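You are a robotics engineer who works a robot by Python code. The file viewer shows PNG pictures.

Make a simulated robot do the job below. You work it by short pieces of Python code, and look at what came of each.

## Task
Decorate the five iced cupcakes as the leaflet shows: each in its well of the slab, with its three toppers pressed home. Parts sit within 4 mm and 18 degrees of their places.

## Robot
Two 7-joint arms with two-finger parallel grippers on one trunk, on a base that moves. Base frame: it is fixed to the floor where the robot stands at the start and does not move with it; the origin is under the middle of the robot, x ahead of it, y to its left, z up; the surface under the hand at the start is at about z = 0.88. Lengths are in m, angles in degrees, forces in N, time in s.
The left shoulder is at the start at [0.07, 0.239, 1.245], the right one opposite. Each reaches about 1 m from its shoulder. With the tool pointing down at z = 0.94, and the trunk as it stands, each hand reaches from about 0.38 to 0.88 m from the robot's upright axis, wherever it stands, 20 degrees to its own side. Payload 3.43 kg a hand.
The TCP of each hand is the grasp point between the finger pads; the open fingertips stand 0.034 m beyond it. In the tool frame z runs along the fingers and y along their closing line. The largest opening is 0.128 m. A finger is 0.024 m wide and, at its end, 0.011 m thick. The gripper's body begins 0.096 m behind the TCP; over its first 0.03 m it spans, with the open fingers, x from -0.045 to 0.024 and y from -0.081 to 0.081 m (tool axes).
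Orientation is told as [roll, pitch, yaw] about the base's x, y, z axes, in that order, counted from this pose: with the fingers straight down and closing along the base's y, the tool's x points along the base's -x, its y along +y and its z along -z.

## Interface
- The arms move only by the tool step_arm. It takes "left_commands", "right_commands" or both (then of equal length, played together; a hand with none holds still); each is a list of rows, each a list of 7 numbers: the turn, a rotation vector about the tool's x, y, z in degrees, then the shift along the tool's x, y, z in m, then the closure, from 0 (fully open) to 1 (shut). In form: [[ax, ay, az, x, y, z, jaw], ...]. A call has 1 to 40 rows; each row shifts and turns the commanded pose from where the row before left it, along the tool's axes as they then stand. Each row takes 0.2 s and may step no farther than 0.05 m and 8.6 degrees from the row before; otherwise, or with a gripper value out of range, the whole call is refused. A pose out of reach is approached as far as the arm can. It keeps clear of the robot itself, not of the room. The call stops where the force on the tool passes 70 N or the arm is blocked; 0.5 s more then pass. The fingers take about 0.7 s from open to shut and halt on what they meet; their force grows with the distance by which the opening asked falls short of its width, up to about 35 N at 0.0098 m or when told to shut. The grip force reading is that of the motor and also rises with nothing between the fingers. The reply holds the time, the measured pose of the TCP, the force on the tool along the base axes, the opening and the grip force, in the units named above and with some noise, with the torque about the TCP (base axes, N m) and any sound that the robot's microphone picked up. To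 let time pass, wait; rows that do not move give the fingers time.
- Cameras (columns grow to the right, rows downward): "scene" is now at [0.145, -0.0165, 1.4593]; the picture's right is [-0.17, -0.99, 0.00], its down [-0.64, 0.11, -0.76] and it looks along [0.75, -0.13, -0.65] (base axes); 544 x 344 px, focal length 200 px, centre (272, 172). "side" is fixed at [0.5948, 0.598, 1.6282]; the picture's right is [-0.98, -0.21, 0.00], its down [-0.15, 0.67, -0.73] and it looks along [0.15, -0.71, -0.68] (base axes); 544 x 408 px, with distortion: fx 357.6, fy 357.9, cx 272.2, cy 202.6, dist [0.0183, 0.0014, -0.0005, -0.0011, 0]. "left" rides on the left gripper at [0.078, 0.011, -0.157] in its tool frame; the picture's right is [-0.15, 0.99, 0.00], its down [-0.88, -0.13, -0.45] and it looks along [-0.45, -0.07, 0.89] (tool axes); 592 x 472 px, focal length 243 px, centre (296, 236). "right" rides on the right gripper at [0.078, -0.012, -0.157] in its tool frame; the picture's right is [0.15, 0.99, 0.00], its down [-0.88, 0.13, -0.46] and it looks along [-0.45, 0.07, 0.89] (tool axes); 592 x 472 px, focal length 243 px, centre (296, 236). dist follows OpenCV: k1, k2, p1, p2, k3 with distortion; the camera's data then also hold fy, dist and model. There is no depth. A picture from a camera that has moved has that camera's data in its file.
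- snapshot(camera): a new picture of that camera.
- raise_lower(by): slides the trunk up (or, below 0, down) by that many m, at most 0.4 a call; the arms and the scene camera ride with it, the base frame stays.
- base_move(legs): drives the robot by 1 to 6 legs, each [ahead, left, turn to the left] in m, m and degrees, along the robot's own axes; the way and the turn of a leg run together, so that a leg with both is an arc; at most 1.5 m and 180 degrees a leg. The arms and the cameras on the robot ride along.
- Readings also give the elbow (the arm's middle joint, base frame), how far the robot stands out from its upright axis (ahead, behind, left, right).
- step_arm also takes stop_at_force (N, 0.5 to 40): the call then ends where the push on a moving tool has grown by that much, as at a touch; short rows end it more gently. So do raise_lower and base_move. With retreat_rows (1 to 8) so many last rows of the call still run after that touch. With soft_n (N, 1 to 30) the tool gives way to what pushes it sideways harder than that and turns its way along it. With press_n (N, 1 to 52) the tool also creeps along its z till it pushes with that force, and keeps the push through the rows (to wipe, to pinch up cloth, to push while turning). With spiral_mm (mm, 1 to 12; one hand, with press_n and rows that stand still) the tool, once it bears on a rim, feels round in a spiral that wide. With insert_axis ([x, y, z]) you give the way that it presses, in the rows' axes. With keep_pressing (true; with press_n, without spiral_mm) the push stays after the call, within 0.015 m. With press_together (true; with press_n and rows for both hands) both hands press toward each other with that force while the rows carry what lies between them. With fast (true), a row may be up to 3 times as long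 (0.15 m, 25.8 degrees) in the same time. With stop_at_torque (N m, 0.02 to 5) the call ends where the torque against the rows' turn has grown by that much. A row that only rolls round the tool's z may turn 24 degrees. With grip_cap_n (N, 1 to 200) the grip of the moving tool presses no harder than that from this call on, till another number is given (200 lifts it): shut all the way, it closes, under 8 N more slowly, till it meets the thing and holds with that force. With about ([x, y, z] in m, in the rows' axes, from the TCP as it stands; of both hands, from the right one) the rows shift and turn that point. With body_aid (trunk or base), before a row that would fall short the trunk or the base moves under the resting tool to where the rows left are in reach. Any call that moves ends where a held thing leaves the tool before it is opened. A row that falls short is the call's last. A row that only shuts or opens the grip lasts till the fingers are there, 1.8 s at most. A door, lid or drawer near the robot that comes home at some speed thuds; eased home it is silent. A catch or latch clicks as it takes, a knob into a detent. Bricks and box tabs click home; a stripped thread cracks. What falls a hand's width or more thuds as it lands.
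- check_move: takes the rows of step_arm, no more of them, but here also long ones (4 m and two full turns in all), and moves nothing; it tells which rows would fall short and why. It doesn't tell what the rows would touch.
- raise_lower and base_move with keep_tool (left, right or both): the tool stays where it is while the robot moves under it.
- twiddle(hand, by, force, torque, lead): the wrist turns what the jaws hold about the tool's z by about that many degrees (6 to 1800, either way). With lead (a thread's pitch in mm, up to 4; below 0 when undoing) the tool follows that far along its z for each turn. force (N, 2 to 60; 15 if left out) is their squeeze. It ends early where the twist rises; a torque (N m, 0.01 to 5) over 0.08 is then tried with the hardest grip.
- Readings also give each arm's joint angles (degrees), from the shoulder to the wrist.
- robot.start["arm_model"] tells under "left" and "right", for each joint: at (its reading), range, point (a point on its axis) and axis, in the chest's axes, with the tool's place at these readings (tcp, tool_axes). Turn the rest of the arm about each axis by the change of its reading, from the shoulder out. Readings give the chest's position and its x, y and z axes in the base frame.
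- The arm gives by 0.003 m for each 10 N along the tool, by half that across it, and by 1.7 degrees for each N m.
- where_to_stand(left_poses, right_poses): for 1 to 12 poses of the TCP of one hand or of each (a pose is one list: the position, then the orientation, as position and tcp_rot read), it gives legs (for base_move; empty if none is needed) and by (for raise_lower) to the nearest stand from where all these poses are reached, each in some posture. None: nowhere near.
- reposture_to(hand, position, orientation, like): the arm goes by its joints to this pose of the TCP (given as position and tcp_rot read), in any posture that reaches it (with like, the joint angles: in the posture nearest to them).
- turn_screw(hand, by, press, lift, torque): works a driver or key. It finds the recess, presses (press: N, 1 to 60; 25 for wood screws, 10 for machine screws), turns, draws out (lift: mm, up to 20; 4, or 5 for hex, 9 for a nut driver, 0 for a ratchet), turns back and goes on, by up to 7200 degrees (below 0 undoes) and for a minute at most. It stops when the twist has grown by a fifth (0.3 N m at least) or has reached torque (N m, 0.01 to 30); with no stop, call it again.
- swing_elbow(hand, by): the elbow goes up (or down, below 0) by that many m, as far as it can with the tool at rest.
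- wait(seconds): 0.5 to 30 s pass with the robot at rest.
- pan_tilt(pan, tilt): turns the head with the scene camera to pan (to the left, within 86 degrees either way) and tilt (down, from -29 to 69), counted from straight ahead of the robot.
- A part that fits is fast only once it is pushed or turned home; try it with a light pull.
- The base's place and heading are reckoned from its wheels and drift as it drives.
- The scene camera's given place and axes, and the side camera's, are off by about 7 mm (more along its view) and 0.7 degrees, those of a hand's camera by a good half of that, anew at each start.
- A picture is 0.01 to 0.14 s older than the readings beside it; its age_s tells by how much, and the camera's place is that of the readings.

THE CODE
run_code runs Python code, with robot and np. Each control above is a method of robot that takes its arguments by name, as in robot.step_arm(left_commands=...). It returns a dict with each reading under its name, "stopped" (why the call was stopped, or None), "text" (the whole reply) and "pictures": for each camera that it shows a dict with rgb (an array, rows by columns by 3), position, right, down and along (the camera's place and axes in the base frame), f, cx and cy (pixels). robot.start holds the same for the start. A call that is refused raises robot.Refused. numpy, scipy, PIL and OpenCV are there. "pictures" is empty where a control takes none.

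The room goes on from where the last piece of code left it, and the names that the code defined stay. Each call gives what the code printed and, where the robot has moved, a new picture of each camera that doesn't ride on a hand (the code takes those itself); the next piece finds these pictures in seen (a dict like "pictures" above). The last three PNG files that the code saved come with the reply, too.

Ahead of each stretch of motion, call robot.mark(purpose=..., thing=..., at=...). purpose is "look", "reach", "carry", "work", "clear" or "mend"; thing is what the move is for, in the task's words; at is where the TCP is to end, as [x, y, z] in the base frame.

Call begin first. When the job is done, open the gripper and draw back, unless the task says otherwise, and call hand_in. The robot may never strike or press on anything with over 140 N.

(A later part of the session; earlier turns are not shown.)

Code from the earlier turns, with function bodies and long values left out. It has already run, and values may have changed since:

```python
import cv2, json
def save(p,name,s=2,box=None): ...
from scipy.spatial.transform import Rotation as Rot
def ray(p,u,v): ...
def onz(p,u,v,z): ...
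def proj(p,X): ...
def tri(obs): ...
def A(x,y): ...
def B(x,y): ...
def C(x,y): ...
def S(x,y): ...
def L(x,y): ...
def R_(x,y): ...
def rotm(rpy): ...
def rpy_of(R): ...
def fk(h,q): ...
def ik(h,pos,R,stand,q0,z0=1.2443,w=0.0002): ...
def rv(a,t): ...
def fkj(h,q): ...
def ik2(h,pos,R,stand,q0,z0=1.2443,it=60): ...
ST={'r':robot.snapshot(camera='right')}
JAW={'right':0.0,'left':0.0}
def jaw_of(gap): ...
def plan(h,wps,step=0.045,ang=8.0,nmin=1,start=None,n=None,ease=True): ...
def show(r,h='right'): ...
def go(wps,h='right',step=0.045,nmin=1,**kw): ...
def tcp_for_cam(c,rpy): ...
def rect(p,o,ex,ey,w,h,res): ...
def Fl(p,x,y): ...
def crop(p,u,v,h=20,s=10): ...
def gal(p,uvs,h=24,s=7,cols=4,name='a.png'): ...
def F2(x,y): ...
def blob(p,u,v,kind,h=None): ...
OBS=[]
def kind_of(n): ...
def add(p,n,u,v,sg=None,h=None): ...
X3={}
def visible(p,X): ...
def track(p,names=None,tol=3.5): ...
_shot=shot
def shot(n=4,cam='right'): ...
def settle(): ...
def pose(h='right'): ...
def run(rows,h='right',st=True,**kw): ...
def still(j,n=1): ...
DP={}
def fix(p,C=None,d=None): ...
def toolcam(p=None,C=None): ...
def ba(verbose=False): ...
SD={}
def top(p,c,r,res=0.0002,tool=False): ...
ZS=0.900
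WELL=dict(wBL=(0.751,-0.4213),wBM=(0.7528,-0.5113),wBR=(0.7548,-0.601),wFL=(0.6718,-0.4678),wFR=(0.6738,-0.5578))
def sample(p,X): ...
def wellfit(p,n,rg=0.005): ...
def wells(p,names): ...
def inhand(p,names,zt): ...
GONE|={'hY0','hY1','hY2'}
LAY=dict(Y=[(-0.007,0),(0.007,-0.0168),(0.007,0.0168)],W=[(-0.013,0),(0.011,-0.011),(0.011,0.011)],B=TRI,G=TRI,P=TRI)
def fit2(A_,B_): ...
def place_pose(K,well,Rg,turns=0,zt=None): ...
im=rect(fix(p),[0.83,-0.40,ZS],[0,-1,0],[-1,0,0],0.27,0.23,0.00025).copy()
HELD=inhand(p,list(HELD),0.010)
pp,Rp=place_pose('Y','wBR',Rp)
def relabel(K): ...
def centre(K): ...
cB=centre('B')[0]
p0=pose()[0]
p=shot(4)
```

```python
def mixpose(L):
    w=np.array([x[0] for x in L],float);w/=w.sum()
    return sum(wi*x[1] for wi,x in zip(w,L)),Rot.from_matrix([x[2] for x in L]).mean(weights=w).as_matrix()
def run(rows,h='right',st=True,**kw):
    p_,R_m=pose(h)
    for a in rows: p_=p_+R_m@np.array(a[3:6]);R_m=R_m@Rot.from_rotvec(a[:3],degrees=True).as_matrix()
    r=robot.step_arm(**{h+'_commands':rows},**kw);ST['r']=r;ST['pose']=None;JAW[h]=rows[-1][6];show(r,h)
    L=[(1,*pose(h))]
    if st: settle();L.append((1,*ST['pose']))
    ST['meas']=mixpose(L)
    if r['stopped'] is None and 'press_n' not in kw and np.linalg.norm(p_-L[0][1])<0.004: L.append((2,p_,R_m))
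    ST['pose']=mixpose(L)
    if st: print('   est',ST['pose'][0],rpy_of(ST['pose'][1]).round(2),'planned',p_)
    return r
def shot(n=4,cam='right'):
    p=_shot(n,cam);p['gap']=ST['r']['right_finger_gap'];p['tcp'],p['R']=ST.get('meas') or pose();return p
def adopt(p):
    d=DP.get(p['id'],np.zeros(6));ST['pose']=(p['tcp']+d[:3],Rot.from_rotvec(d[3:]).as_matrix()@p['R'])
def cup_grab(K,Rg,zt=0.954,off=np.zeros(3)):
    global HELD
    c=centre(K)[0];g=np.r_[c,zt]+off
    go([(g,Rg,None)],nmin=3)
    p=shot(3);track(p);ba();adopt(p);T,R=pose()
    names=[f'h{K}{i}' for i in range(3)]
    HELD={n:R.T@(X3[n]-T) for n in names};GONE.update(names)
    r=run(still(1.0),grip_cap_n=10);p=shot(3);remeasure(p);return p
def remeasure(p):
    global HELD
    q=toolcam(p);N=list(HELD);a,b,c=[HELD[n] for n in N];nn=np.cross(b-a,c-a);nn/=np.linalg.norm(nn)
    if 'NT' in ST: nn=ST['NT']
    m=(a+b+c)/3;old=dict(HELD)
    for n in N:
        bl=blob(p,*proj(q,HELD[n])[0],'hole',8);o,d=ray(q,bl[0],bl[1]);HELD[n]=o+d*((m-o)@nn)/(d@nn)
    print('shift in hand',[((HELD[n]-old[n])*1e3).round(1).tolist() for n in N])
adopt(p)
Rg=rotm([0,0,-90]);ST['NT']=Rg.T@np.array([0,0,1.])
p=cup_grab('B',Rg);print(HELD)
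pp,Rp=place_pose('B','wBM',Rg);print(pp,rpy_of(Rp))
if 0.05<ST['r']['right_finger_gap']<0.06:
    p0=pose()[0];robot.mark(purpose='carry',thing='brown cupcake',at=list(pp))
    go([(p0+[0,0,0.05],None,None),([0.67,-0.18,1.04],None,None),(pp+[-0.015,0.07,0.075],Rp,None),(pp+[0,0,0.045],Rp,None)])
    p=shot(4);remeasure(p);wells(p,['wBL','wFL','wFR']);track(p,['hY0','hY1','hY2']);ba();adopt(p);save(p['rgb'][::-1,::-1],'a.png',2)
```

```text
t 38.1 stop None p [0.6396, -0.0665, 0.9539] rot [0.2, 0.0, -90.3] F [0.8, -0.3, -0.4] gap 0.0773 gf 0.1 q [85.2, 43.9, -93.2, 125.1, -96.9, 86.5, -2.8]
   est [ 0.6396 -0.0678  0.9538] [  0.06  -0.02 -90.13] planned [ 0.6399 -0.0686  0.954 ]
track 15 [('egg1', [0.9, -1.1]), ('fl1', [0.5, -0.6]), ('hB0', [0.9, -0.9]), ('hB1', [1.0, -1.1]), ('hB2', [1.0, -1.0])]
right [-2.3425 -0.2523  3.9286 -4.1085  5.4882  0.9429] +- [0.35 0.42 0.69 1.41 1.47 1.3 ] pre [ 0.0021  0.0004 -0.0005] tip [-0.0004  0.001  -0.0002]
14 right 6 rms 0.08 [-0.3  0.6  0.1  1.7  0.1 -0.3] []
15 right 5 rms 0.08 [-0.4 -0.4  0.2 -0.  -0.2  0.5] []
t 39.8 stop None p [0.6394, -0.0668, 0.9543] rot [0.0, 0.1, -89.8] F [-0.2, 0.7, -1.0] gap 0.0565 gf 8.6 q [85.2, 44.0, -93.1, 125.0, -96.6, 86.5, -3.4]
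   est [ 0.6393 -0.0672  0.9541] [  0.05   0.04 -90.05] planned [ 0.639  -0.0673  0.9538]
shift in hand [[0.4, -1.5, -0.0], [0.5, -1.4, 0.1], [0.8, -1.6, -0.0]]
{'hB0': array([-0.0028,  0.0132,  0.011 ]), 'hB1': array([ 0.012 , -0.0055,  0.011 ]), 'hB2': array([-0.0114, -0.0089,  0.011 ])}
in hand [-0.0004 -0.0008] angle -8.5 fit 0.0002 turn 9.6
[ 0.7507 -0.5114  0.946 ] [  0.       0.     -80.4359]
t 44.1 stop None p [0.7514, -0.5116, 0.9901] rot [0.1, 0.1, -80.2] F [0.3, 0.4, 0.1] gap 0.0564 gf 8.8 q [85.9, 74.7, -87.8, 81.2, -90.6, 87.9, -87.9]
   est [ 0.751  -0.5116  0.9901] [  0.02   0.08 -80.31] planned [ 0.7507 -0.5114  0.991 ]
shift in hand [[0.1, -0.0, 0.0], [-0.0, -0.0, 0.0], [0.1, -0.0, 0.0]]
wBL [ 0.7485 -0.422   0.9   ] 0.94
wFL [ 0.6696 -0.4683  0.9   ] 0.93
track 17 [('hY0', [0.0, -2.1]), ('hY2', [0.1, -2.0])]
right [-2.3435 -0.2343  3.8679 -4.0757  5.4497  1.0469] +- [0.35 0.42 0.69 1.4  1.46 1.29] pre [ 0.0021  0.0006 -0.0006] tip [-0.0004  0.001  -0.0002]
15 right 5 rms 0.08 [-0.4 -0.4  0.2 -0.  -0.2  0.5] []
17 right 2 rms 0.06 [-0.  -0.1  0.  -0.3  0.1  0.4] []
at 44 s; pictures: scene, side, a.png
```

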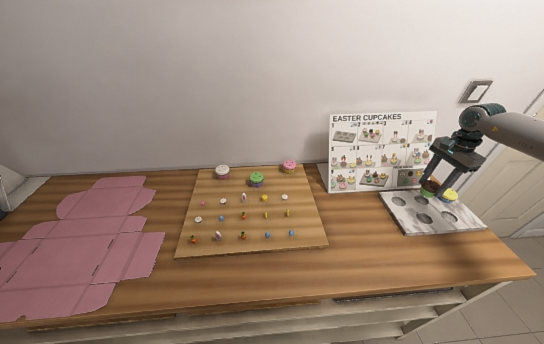

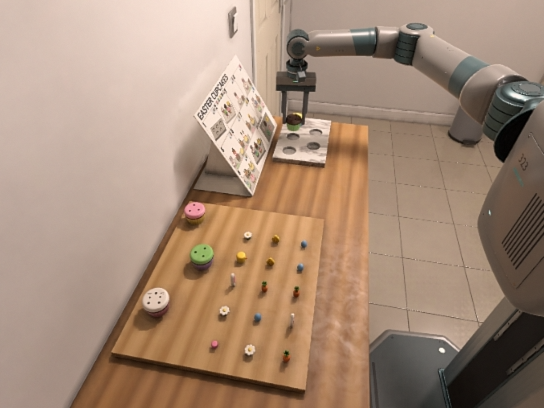

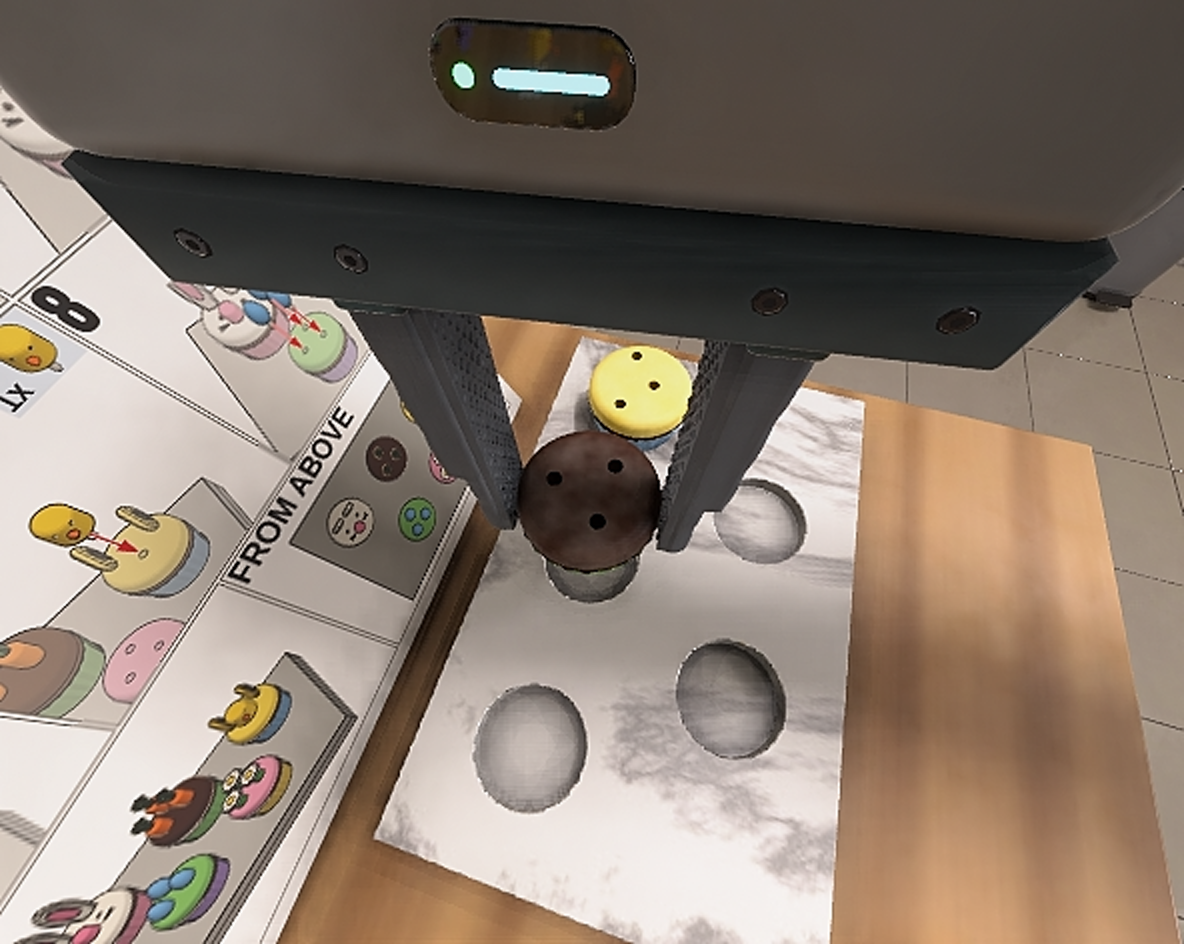

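```python
def cup_set(K,well,Rp):
    global p
    pp,Rp=place_pose(K,well,Rp)
    run(plan('right',[(pp+[0,0,0.012],Rp,None)],nmin=3))
    r=run(plan('right',[(pp+[0,0,-0.005],Rp,None)],n=5,ease=False),stop_at_force=3)
    p=shot(3);remeasure(p);print('seat dz',pose()[0][2]-pp[2]);return pose()[0][2]-pp[2]
dz=cup_set('B','wBM',Rp)
wells(p,['wBL','wFL']);track(p,['hY0','hY1','hY2']);ba();save(p['rgb'][::-1,::-1],'a.png',2)
print([X3[n] for n in ['hY0','hY1','hY2']])
# the way to the white cupcake
cW=centre('W');print(cW,centre('G'))
stand=(0.137,0.069,5.5)
for o in ([0,-15,20],[0,-18,15],[0,-20,10]):
    R=rotm(o);g=np.r_[cW[0],0.936]-R[:,2]*0.016
    for dz_ in (0,0.06):
        q,e,el,m=ik2('right',g+[0,0,dz_],R,stand,[86,-8,-96,41,-97,71,-145]);print(o,g,q.round(),round(e,4),round(m))
```

```text
in hand [-0.0003 -0.0008] angle 1.1 fit 0.00025 turn -0.0
t 45.1 stop None p [0.7502, -0.5115, 0.9604] rot [-0.2, -0.2, -80.8] F [-0.3, 0.0, -0.4] gap 0.0564 gf 9.0 q [82.9, 74.4, -88.6, 81.2, -91.3, 84.4, -87.0]
   est [ 0.7509 -0.5117  0.9589] [ -0.09  -0.12 -80.62] planned [ 0.7507 -0.5114  0.958 ]
t 46.8 stop stopped in row 5 (right hand): the force on the tool changed by as much as was asked; the commanded pose now lies on the row's line, as far along as the tool got p [0.7499, -0.5112, 0.9459] rot [-0.2, -0.2, -80.8] F [-0.1, -0.7, -0.1] gap 0.0564 gf 9.0 q [81.4, 74.2, -88.8, 80.9, -91.5, 82.7, -87.0]
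   est [ 0.7498 -0.5114  0.9456] [ -0.18  -0.24 -80.79] planned [ 0.7507 -0.5114  0.941 ]
shift in hand [[-0.2, -0.0, 0.0], [-0.0, -0.0, 0.0], [-0.1, -0.0, 0.0]]
seat dz -0.0004305198228015117
wBL [ 0.7485 -0.4223  0.9   ] 0.96
wFL [ 0.6691 -0.4688  0.9   ] 0.94
track 18 []
right [-2.3065 -0.2544  3.9328 -4.1896  5.3105  0.9146] +- [0.35 0.42 0.68 1.39 1.45 1.28] pre [ 0.0021  0.0006 -0.0007] tip [-0.0004  0.001  -0.0002]
17 right 2 rms 0.11 [-0.  -0.2  0.1 -0.4  0.2  0.2] []
18 right 2 rms 0.1 [ 0.1  0.1 -0.1  0.  -0.3  0. ] []
[array([ 0.7452, -0.6022,  0.9349]), array([ 0.7594, -0.6186,  0.9349]), array([ 0.7587, -0.5852,  0.9347])]
(array([0.9277, 0.2417]), np.float64(104.36824176693172), np.float64(8.796587514181553e-05)) (array([0.874 , 0.1012]), np.float64(11.149504693067742), np.float64(0.00018413967088452832))
[0, -15, 20] [0.9238 0.2403 0.9515] [  86.   -8.  -96.   40.  -97.   72. -145.] 0.0 15
[0, -15, 20] [0.9238 0.2403 0.9515] [  91.   -7.  -95.   42.  -94.   75. -144.] 0.0 16
[0, -18, 15] [0.9229 0.2404 0.9512] [  86.   -6.  -97.   46. -101.   70. -135.] 0.0 17
[0, -18, 15] [0.9229 0.2404 0.9512] [  91.   -6.  -96.   47.  -97.   74. -135.] 0.0 17
[0, -20, 10] [0.9223 0.2407 0.951 ] [  86.   -6.  -98.   48. -104.   70. -127.] 0.0 17
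[0, -20, 10] [0.9223 0.2407 0.951 ] [  92.   -5.  -97.   50. -100.   73. -127.] 0.0 18
at 47 s; pictures: scene, side, a.png
```

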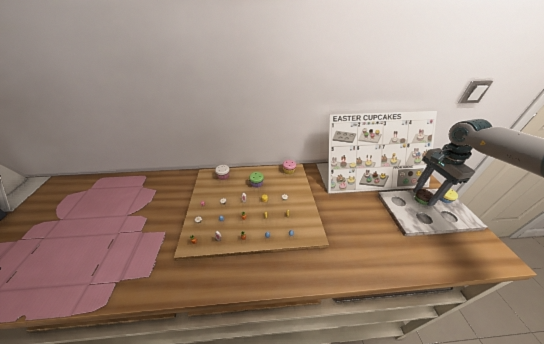

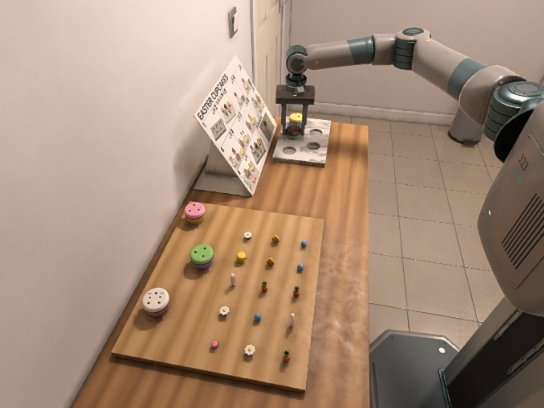

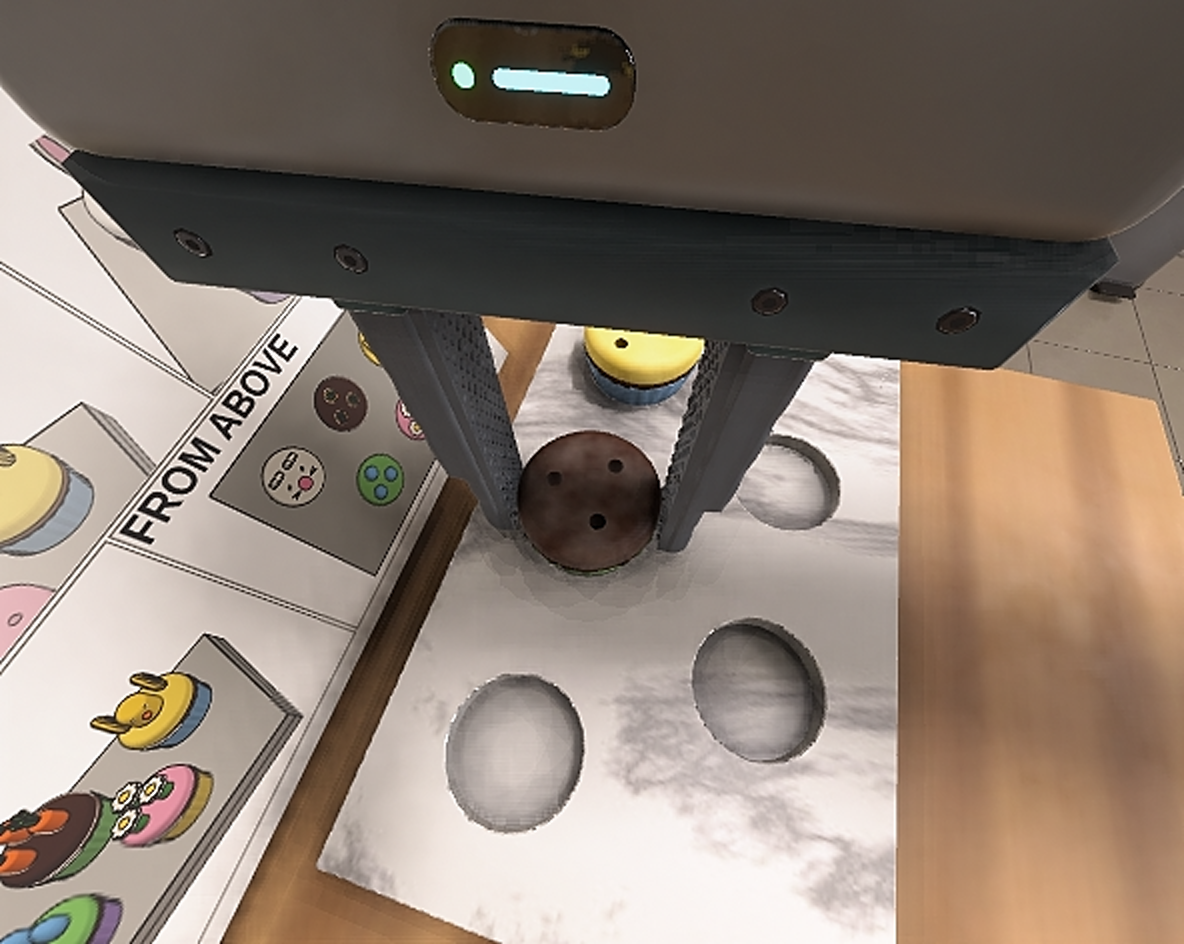

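```python
relabel('B')
robot.mark(purpose='clear',thing='brown cupcake',at=list(pose()[0]+[0,0,0.06]))
run(still(0.40),grip_cap_n=200,st=False)
Rg=rotm([0,-18,15]);cW=centre('W')[0];g=np.r_[cW,0.9355]-Rg[:,2]*0.016;p0=pose()[0]
rows=plan('right',[(p0+[0,0,0.05],None,None),([0.76,-0.40,1.04],[0,0,-70],None),([0.80,0.0,1.04],[0,-10,-15],None),(g-Rg[:,2]*0.085+[-0.01,-0.04,0],Rg,None),(g-Rg[:,2]*0.05,Rg,None)])
t=robot.check_move(right_commands=rows)['text'];print(len(rows),t)
if 'every row' in t:
    robot.mark(purpose='reach',thing='white cupcake',at=list(g));run(rows)
    p=shot(4);track(p);ba();adopt(p);save(p['rgb'][::-1,::-1],'a.png',2);print(centre('W'),[X3[f'hW{i}'] for i in range(3)])
```

```text
t 47.4 stop None p [0.7499, -0.5113, 0.9458] rot [-0.3, -0.2, -80.8] F [0.7, -0.2, -0.1] gap 0.0773 gf 0.0 q [81.4, 74.1, -88.8, 80.9, -91.4, 82.7, -87.1]
23 every row is in reach
t 53.4 stop None p [0.9066, 0.2388, 1.0028] rot [0.3, -18.2, 14.8] F [-0.1, -0.1, 0.2] gap 0.0773 gf 0.1 q [88.1, -2.2, -89.6, 55.7, -105.7, 77.0, -129.9]
   est [0.907  0.2386 1.0022] [  0.2  -18.26  14.84] planned [0.908  0.2364 0.9983]
track 19 [('hG0', 'x'), ('hG1', 'x'), ('hG2', 'x'), ('hW0', [0.2, 1.7]), ('hW1', [0.2, 1.3]), ('hW2', [-0.1, 1.6]), ('nose', [-1.4, 3.2])]
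right [-2.3055 -0.1831  3.6167 -3.9862  5.3939  1.6705] +- [0.32 0.41 0.65 1.38 1.3  1.08] pre [ 0.0021  0.0006 -0.0007] tip [-0.0004  0.001  -0.0003]
18 right 2 rms 0.11 [ 0.1  0.1 -0.1 -0.  -0.3 -0. ] []
19 right 4 rms 0.07 [-0.3 -0.1 -0.1  0.1  0.9 -0.3] []
(array([0.9289, 0.2424]), np.float64(104.7032006128328), np.float64(7.375770705553286e-05)) [array([0.9323, 0.2299, 0.943 ]), array([0.9368, 0.2558, 0.9431]), array([0.9154, 0.2503, 0.9432])]
at 53 s; pictures: scene, side, a.png
```

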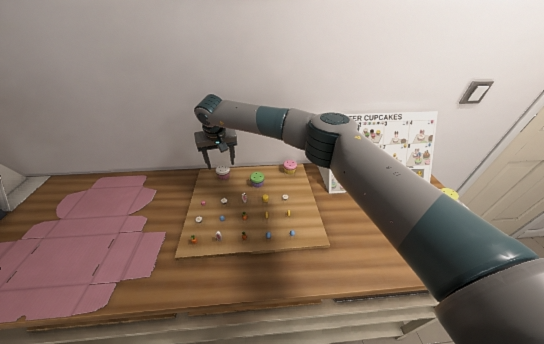

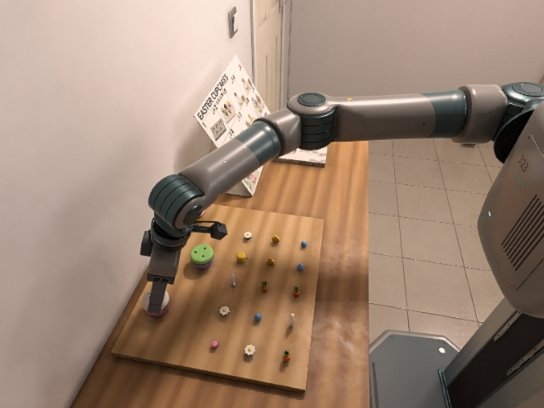

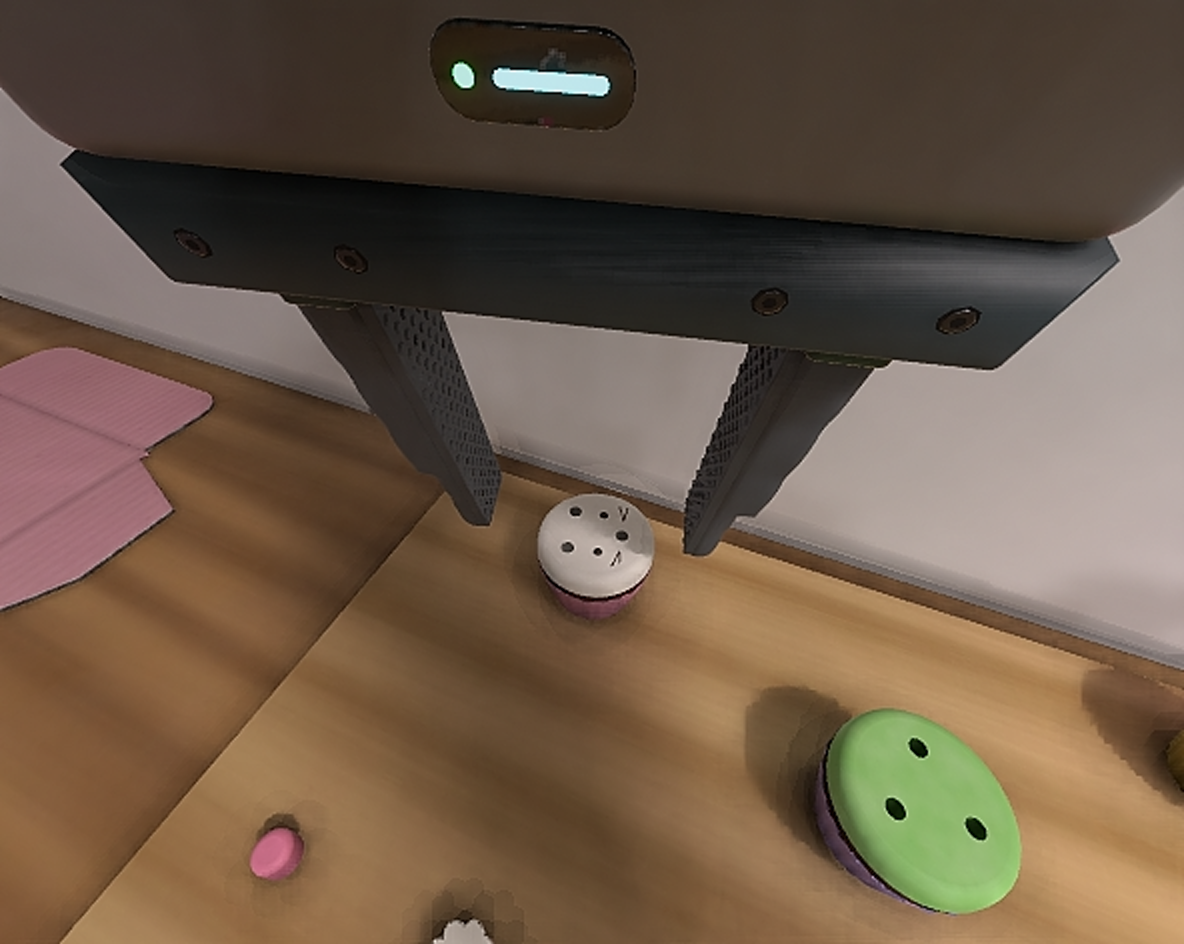

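```python
track(p,['hG0','hG1','hG2'],tol=7);ba();adopt(p);print(centre('W'),centre('G'))
ST['NT']=Rg.T@np.array([0,0,1.])
robot.mark(purpose='reach',thing='white cupcake',at=list(g))
p=cup_grab('W',Rg,0.9355,-Rg[:,2]*0.016);print(HELD)
pp,Rp=place_pose('W','wBL',Rg);print(pp,rpy_of(Rp))
if 0.05<ST['r']['right_finger_gap']<0.06:
    p0=pose()[0]
    rows=plan('right',[(p0+[-0.008,0,0.05],None,None),([0.86,0.13,1.04],[0,-18,0],None),([0.77,-0.15,1.05],[0,-18,-50],None),(pp+[0,0.07,0.08],Rp,None),(pp+[0,0,0.045],Rp,None)])
    t=robot.check_move(right_commands=rows)['text'];print(len(rows),t)
    if 'every row' in t:
        robot.mark(purpose='carry',thing='white cupcake',at=list(pp));run(rows)
        p=shot(4);remeasure(p);wells(p,['wFL','wFR']);track(p,['hY0','hY1','hY2','hB0','hB1','hB2']);ba();adopt(p);save(p['rgb'][::-1,::-1],'a.png',2)
```

```text
track 19 [('hG0', [0.7, 0.8]), ('hG1', [1.0, 1.5]), ('hG2', [1.1, 1.4])]
right [-2.1909 -0.19    3.5605 -4.0987  4.9165  1.5813] +- [0.3  0.41 0.65 1.37 1.23 1.02] pre [ 0.0021  0.0005 -0.0005] tip [-0.0004  0.001  -0.0003]
18 right 2 rms 0.11 [ 0.1  0.1 -0.1 -0.  -0.3 -0. ] []
19 right 7 rms 0.03 [-0.4 -0.1 -0.   0.   0.6 -0.8] []
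(array([0.9292, 0.2426]), np.float64(104.6442650004659), np.float64(9.8052697570572e-05)) (array([0.8753, 0.1018]), np.float64(10.969959561194303), np.float64(0.0001342684635391167))
t 54.5 stop None p [0.9232, 0.2404, 0.9508] rot [0.1, -18.1, 15.4] F [-0.4, -0.6, -0.7] gap 0.0773 gf 0.1 q [84.2, -5.3, -91.0, 46.8, -106.6, 72.4, -135.2]
   est [0.9238 0.2412 0.9507] [  0.03 -18.04  15.19] planned [0.9244 0.2413 0.9507]
track 20 [('hG0', [-1.4, -2.0]), ('hG1', [-1.4, -2.3]), ('hG2', 'x'), ('hW0', [0.3, -0.4]), ('hW1', [0.5, -0.2]), ('hW2', [0.3, -0.5]), ('nose', 'x')]
right [-2.3113 -0.1543  3.5447 -3.8761  5.4101  1.5045] +- [0.29 0.41 0.63 1.35 1.16 0.97] pre [ 0.0022  0.0005 -0.0005] tip [-0.0004  0.0011 -0.0003]
19 right 7 rms 0.06 [-0.7 -0.2  0.1 -0.3  1.1 -1.2] []
20 right 5 rms 0.06 [ 0.4  0.  -0.2  0.3 -0.2  0.4] []
t 56.3 stop None p [0.9234, 0.2408, 0.951] rot [-0.2, -17.8, 15.5] F [0.4, -0.1, 1.2] gap 0.0567 gf 9.1 q [84.3, -5.7, -91.0, 46.1, -106.4, 72.6, -135.6]
   est [0.9238 0.2408 0.9508] [ -0.1  -17.98  15.46] planned [0.9237 0.2411 0.9506]
shift in hand [[1.0, 0.6, -0.4], [1.0, 0.7, -0.4], [0.7, 0.6, -0.2]]
{'hW0': array([-0.0014, -0.0124,  0.0083]), 'hW1': array([-0.0122,  0.0115,  0.0118]), 'hW2': array([0.0086, 0.0116, 0.0051])}
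in hand [0.0039 0.0016] angle 104.2 fit 0.00012 turn -103.1
[ 0.748  -0.4179  0.9425] [ -0.    -18.    -88.116]
21 every row is in reach
t 61.7 stop None p [0.7476, -0.4184, 0.9847] rot [0.0, -17.8, -87.9] F [0.6, -0.6, -1.0] gap 0.0567 gf 9.1 q [86.4, 68.1, -91.0, 100.4, -106.6, 96.2, -54.6]
   est [ 0.7475 -0.4183  0.986 ] [  0.02 -17.88 -88.04] planned [ 0.748  -0.4179  0.9875]
shift in hand [[0.0, -0.0, -0.0], [0.1, 0.0, -0.0], [0.0, 0.0, -0.0]]
track 22 [('hB0', [1.1, -1.2]), ('hB1', [1.4, -1.3]), ('hB2', [1.3, -1.1])]
right [-2.3113 -0.1543  3.5447 -3.876   5.4102  1.5044] +- [0.29 0.41 0.63 1.35 1.16 0.97] pre [ 0.0022  0.0005 -0.0005] tip [-0.0004  0.0011 -0.0003]
19 right 7 rms 0.06 [-0.7 -0.2  0.1 -0.3  1.1 -1.2] []
20 right 5 rms 0.06 [ 0.4  0.  -0.2  0.3 -0.2  0.4] []
at 62 s; pictures: scene, side, a.png
```

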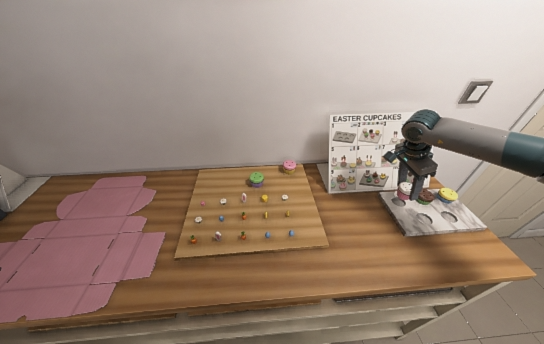

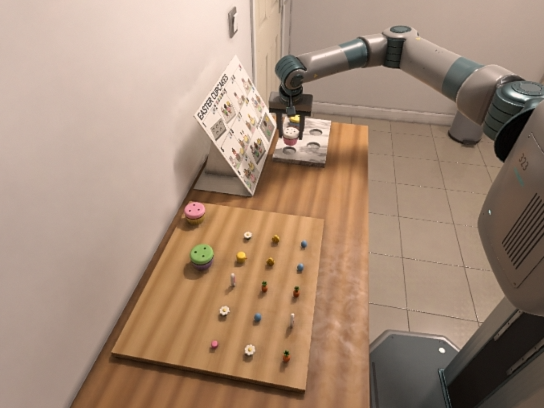

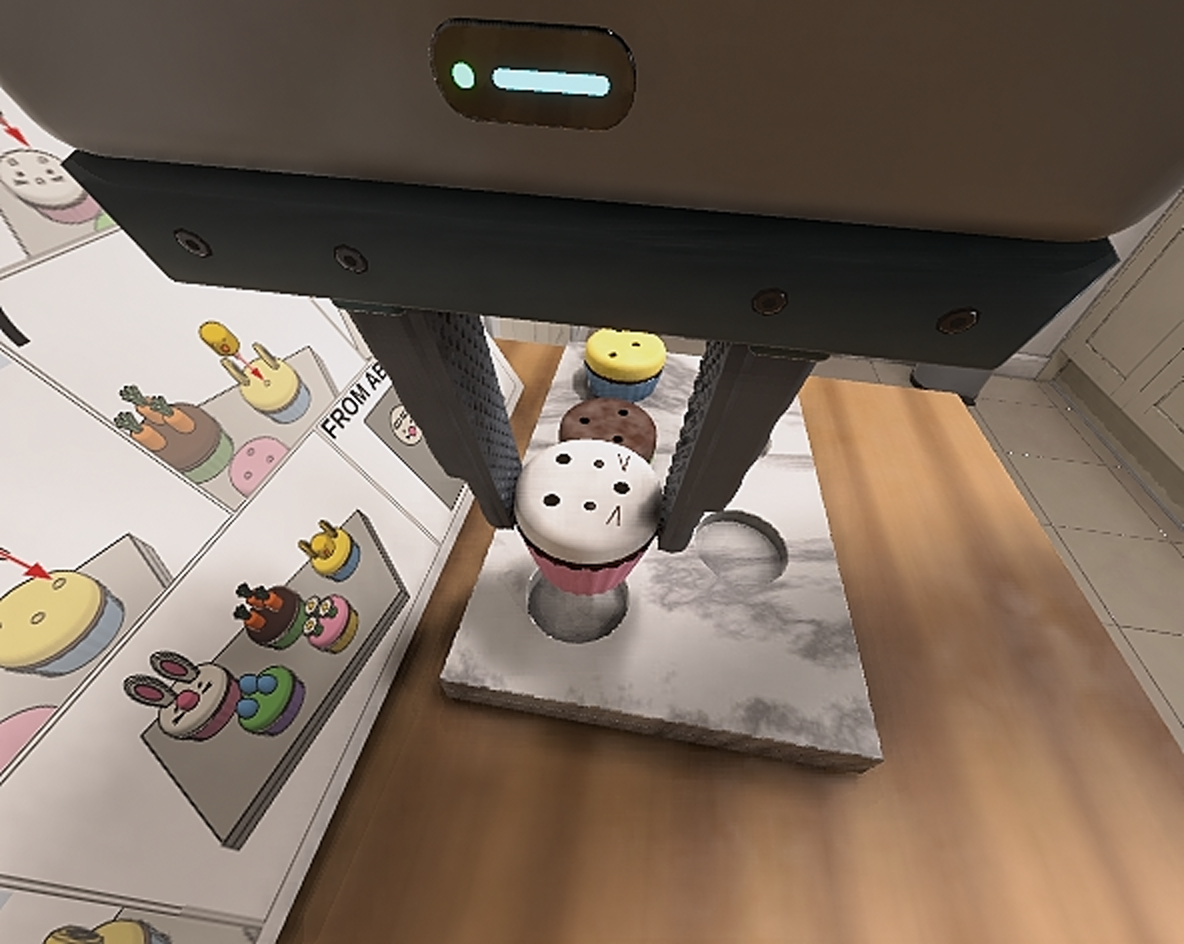

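```python
for n in ['wBL','wFL']:
    c,s=wellfit(p,n);print(n,c,X3[n],s)
    if s>0.45 and np.linalg.norm(c-X3[n])<0.004: OBS.append((p,n,*proj(fix(p),c)[0],0.45))
ba();adopt(p)
dz=cup_set('W','wBL',Rp)
track(p,['hY0','hY1','hY2','hB0','hB1','hB2']);save(p['rgb'][::-1,::-1],'a.png',2)
```

```text
wBL [ 0.7491 -0.4215  0.9   ] [ 0.7487 -0.422   0.8997] 0.6059529538426004
wFL [ 0.6701 -0.4673  0.9   ] [ 0.6693 -0.4685  0.8997] 0.570995625177698
right [-2.288  -0.2126  3.6111 -4.0092  5.3019  1.5773] +- [0.29 0.4  0.63 1.33 1.15 0.95] pre [ 0.0021  0.0006 -0.0006] tip [-0.0004  0.001  -0.0002]
20 right 5 rms 0.06 [ 0.4  0.  -0.1  0.2 -0.2  0.5] []
22 right 2 rms 0.17 [-0.2 -0.1  0.1 -0.4  0.7  0. ] []
in hand [ 0.0007 -0.0041] angle 1.1 fit 0.00014 turn 0.0
t 62.8 stop None p [0.7478, -0.417, 0.9553] rot [-0.2, -18.3, -88.5] F [-0.3, -0.6, -0.1] gap 0.0567 gf 9.3 q [83.5, 67.2, -91.8, 99.4, -108.4, 93.6, -53.1]
   est [ 0.748  -0.4176  0.955 ] [ -0.1  -18.14 -88.26] planned [ 0.7481 -0.4179  0.9545]
t 64.5 stop stopped in row 5 (right hand): the force on the tool changed by as much as was asked; the commanded pose now lies on the row's line, as far along as the tool got p [0.7475, -0.4165, 0.9409] rot [-0.2, -18.3, -88.5] F [0.3, -0.5, -0.3] gap 0.0567 gf 9.3 q [82.1, 67.0, -92.1, 99.0, -109.1, 92.2, -52.9]
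   est [ 0.7475 -0.4171  0.9415] [ -0.19 -18.29 -88.44] planned [ 0.7481 -0.4179  0.9375]
shift in hand [[0.0, 0.0, -0.0], [0.0, 0.0, -0.0], [0.0, 0.1, -0.0]]
seat dz -0.0009458787621494658
track 23 [('hB0', [0.0, -1.1]), ('hB1', [-0.0, -1.2])]
at 64 s; pictures: scene, side, a.png
```

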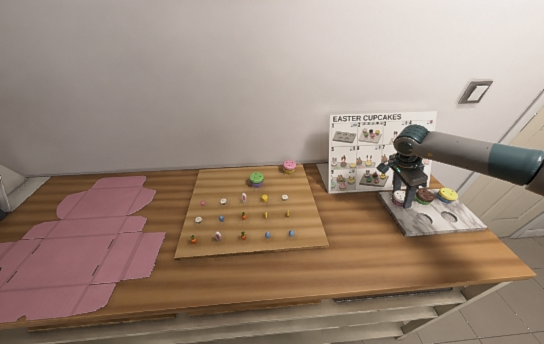

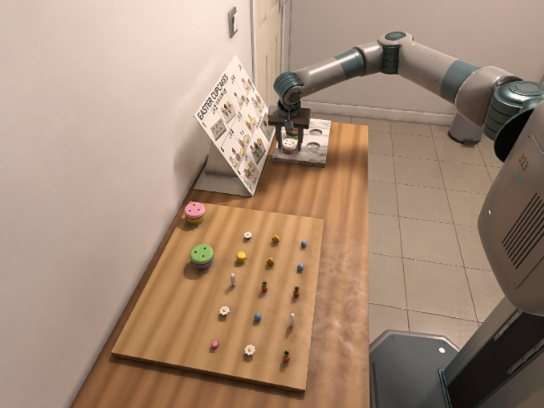

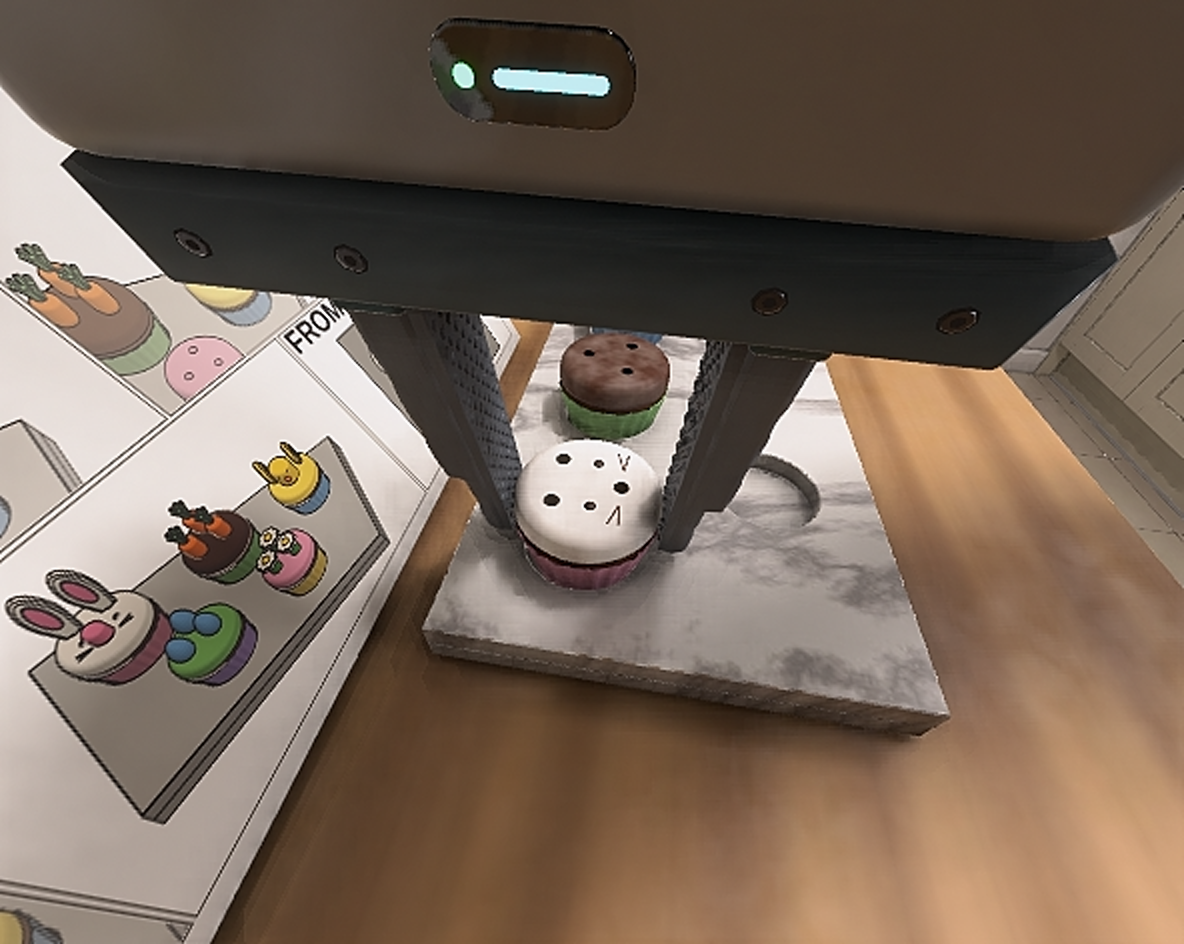

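```python
relabel('W')
robot.mark(purpose='clear',thing='white cupcake',at=list(pose()[0]+[0,0,0.06]))
run(still(0.40),grip_cap_n=200,st=False)
Rg=rotm([0,0,-60]);c=centre('G')[0];g=np.r_[c,0.954];p0,R_m=pose()
rows=plan('right',[(p0-R_m[:,2]*0.05,None,None),([0.755,-0.30,1.035],[0,-12,-80],None),(g+[-0.03,-0.08,0.08],Rg,None),(g+[0,0,0.046],Rg,None)])
t=robot.check_move(right_commands=rows)['text'];print(len(rows),t);assert 'every row' in t
robot.mark(purpose='reach',thing='green cupcake',at=list(g));run(rows)
p=shot(4);track(p,tol=5);ba();adopt(p);save(p['rgb'][::-1,::-1],'a.png',2);print(centre('G'))
ST['NT']=Rg.T@np.array([0,0,1.])
p=cup_grab('G',Rg);print(HELD)
pp,Rp=place_pose('G','wFL',Rg);print(pp,rpy_of(Rp))
assert 0.05<ST['r']['right_finger_gap']<0.06
p0=pose()[0]
rows=plan('right',[(p0+[0,0,0.05],None,None),([0.82,0.0,1.045],None,None),(pp+[0.005,0.09,0.09],Rp,None),(pp+[0,0,0.045],Rp,None)])
t=robot.check_move(right_commands=rows)['text'];print(len(rows),t);assert 'every row' in t
robot.mark(purpose='carry',thing='green cupcake',at=list(pp));run(rows)
p=shot(4);remeasure(p);wells(p,['wFR']);track(p,[f'h{k}{i}' for k in 'YBW' for i in range(3)],tol=5);ba();adopt(p);save(p['rgb'][::-1,::-1],'b.png',2)
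```

```text
t 65.0 stop None p [0.7472, -0.417, 0.9411] rot [0.4, -18.2, -88.6] F [-0.2, -0.4, -0.3] gap 0.077 gf 0.1 q [82.1, 67.2, -92.1, 99.4, -109.5, 91.9, -52.6]
14 every row is in reach
t 68.4 stop None p [0.8701, 0.1036, 1.0047] rot [0.1, 0.5, -59.7] F [0.6, -0.3, -0.4] gap 0.077 gf 0.0 q [87.1, 10.7, -84.6, 63.1, -94.6, 92.5, -62.8]
   est [0.8704 0.1026 1.004 ] [  0.05   0.38 -59.71] planned [0.8749 0.1018 1.    ]
track 24 [('egg1', [-0.1, -0.5]), ('egg2', [0.3, -0.8]), ('fl1', [-0.5, -0.3]), ('hG0', [-0.4, -0.6]), ('hG1', [-0.4, -0.6]), ('hG2', [-0.5, -0.5])]
right [-2.2003 -0.1902  3.4078 -4.1587  5.1065  1.2185] +- [0.26 0.39 0.57 1.28 1.04 0.9 ] pre [ 0.0021  0.0005 -0.0004] tip [-0.0004  0.0011 -0.0003]
23 right 2 rms 0.09 [ 0.4  0.   0.  -0.  -0.1  0.9] []
24 right 6 rms 0.07 [ 0.3 -0.1  0.1 -0.2 -0.2  0.3] []
(array([0.8746, 0.1018]), np.float64(10.981367827714363), np.float64(0.00015155273606633213))
t 70.3 stop None p [0.8763, 0.0995, 0.9546] rot [0.2, -0.2, -59.9] F [-0.2, -0.5, -0.6] gap 0.077 gf 0.1 q [83.7, 10.3, -86.4, 61.3, -97.0, 88.8, -63.7]
   est [0.8754 0.1005 0.9538] [  0.08  -0.1  -59.99] planned [0.8746 0.1018 0.954 ]
track 25 [('fl1', [0.1, 0.3]), ('hG0', [-0.1, -0.2]), ('hG1', [-0.1, -0.2]), ('hG2', [-0.2, -0.2])]
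right [-2.1998 -0.1546  3.3756 -4.0506  5.1295  1.2843] +- [0.26 0.39 0.54 1.26 1.02 0.88] pre [ 0.0021  0.0004 -0.0004] tip [-0.0004  0.0011 -0.0003]
24 right 6 rms 0.06 [ 0.3 -0.1  0.1 -0.2 -0.1  0.5] []
25 right 4 rms 0.09 [ 0.1 -0.   0.   0.2 -0.  -0.7] []
t 72.1 stop None p [0.8765, 0.1004, 0.9554] rot [0.2, -0.3, -60.0] F [0.3, 0.3, -0.1] gap 0.0566 gf 8.6 q [83.7, 10.2, -86.5, 61.3, -97.1, 88.9, -63.6]
   est [0.8764 0.0994 0.9541] [  0.15  -0.31 -60.02] planned [0.8762 0.0991 0.9536]
shift in hand [[-0.5, -0.2, -0.0], [-0.7, -0.1, 0.1], [-0.7, -0.1, -0.0]]
{'hG0': array([-0.0018,  0.0126,  0.0101]), 'hG1': array([ 0.016 , -0.0029,  0.0101]), 'hG2': array([-0.0065, -0.0106,  0.0101])}
in hand [-0.0016  0.0021] angle 11.3 fit 0.00026 turn -10.2
[ 0.6704 -0.4707  0.9451] [  0.       0.     -70.1687]
19 every row is in reach
t 77.0 stop None p [0.6709, -0.4681, 0.9875] rot [0.0, 0.0, -70.3] F [0.1, 0.2, -0.1] gap 0.0566 gf 9.1 q [78.3, 84.0, -80.8, 102.2, -91.7, 87.8, -86.2]
   est [ 0.6704 -0.4698  0.9891] [ -0.01  -0.   -70.19] planned [ 0.6704 -0.4707  0.9901]
shift in hand [[0.1, 0.1, -0.0], [0.0, -0.0, -0.0], [0.1, -0.0, 0.0]]
track 27 [('hW0', [0.9, 0.4]), ('hW1', [0.7, 0.2]), ('hW2', [1.1, 0.2])]
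right [-2.1998 -0.1546  3.3756 -4.0506  5.1295  1.2843] +- [0.26 0.39 0.54 1.26 1.02 0.88] pre [ 0.0021  0.0004 -0.0004] tip [-0.0004  0.0011 -0.0003]
24 right 6 rms 0.06 [ 0.3 -0.1  0.1 -0.2 -0.1  0.5] []
25 right 4 rms 0.09 [ 0.1 -0.   0.   0.2 -0.  -0.7] []
at 77 s; pictures: scene, side, a.png, b.png
```

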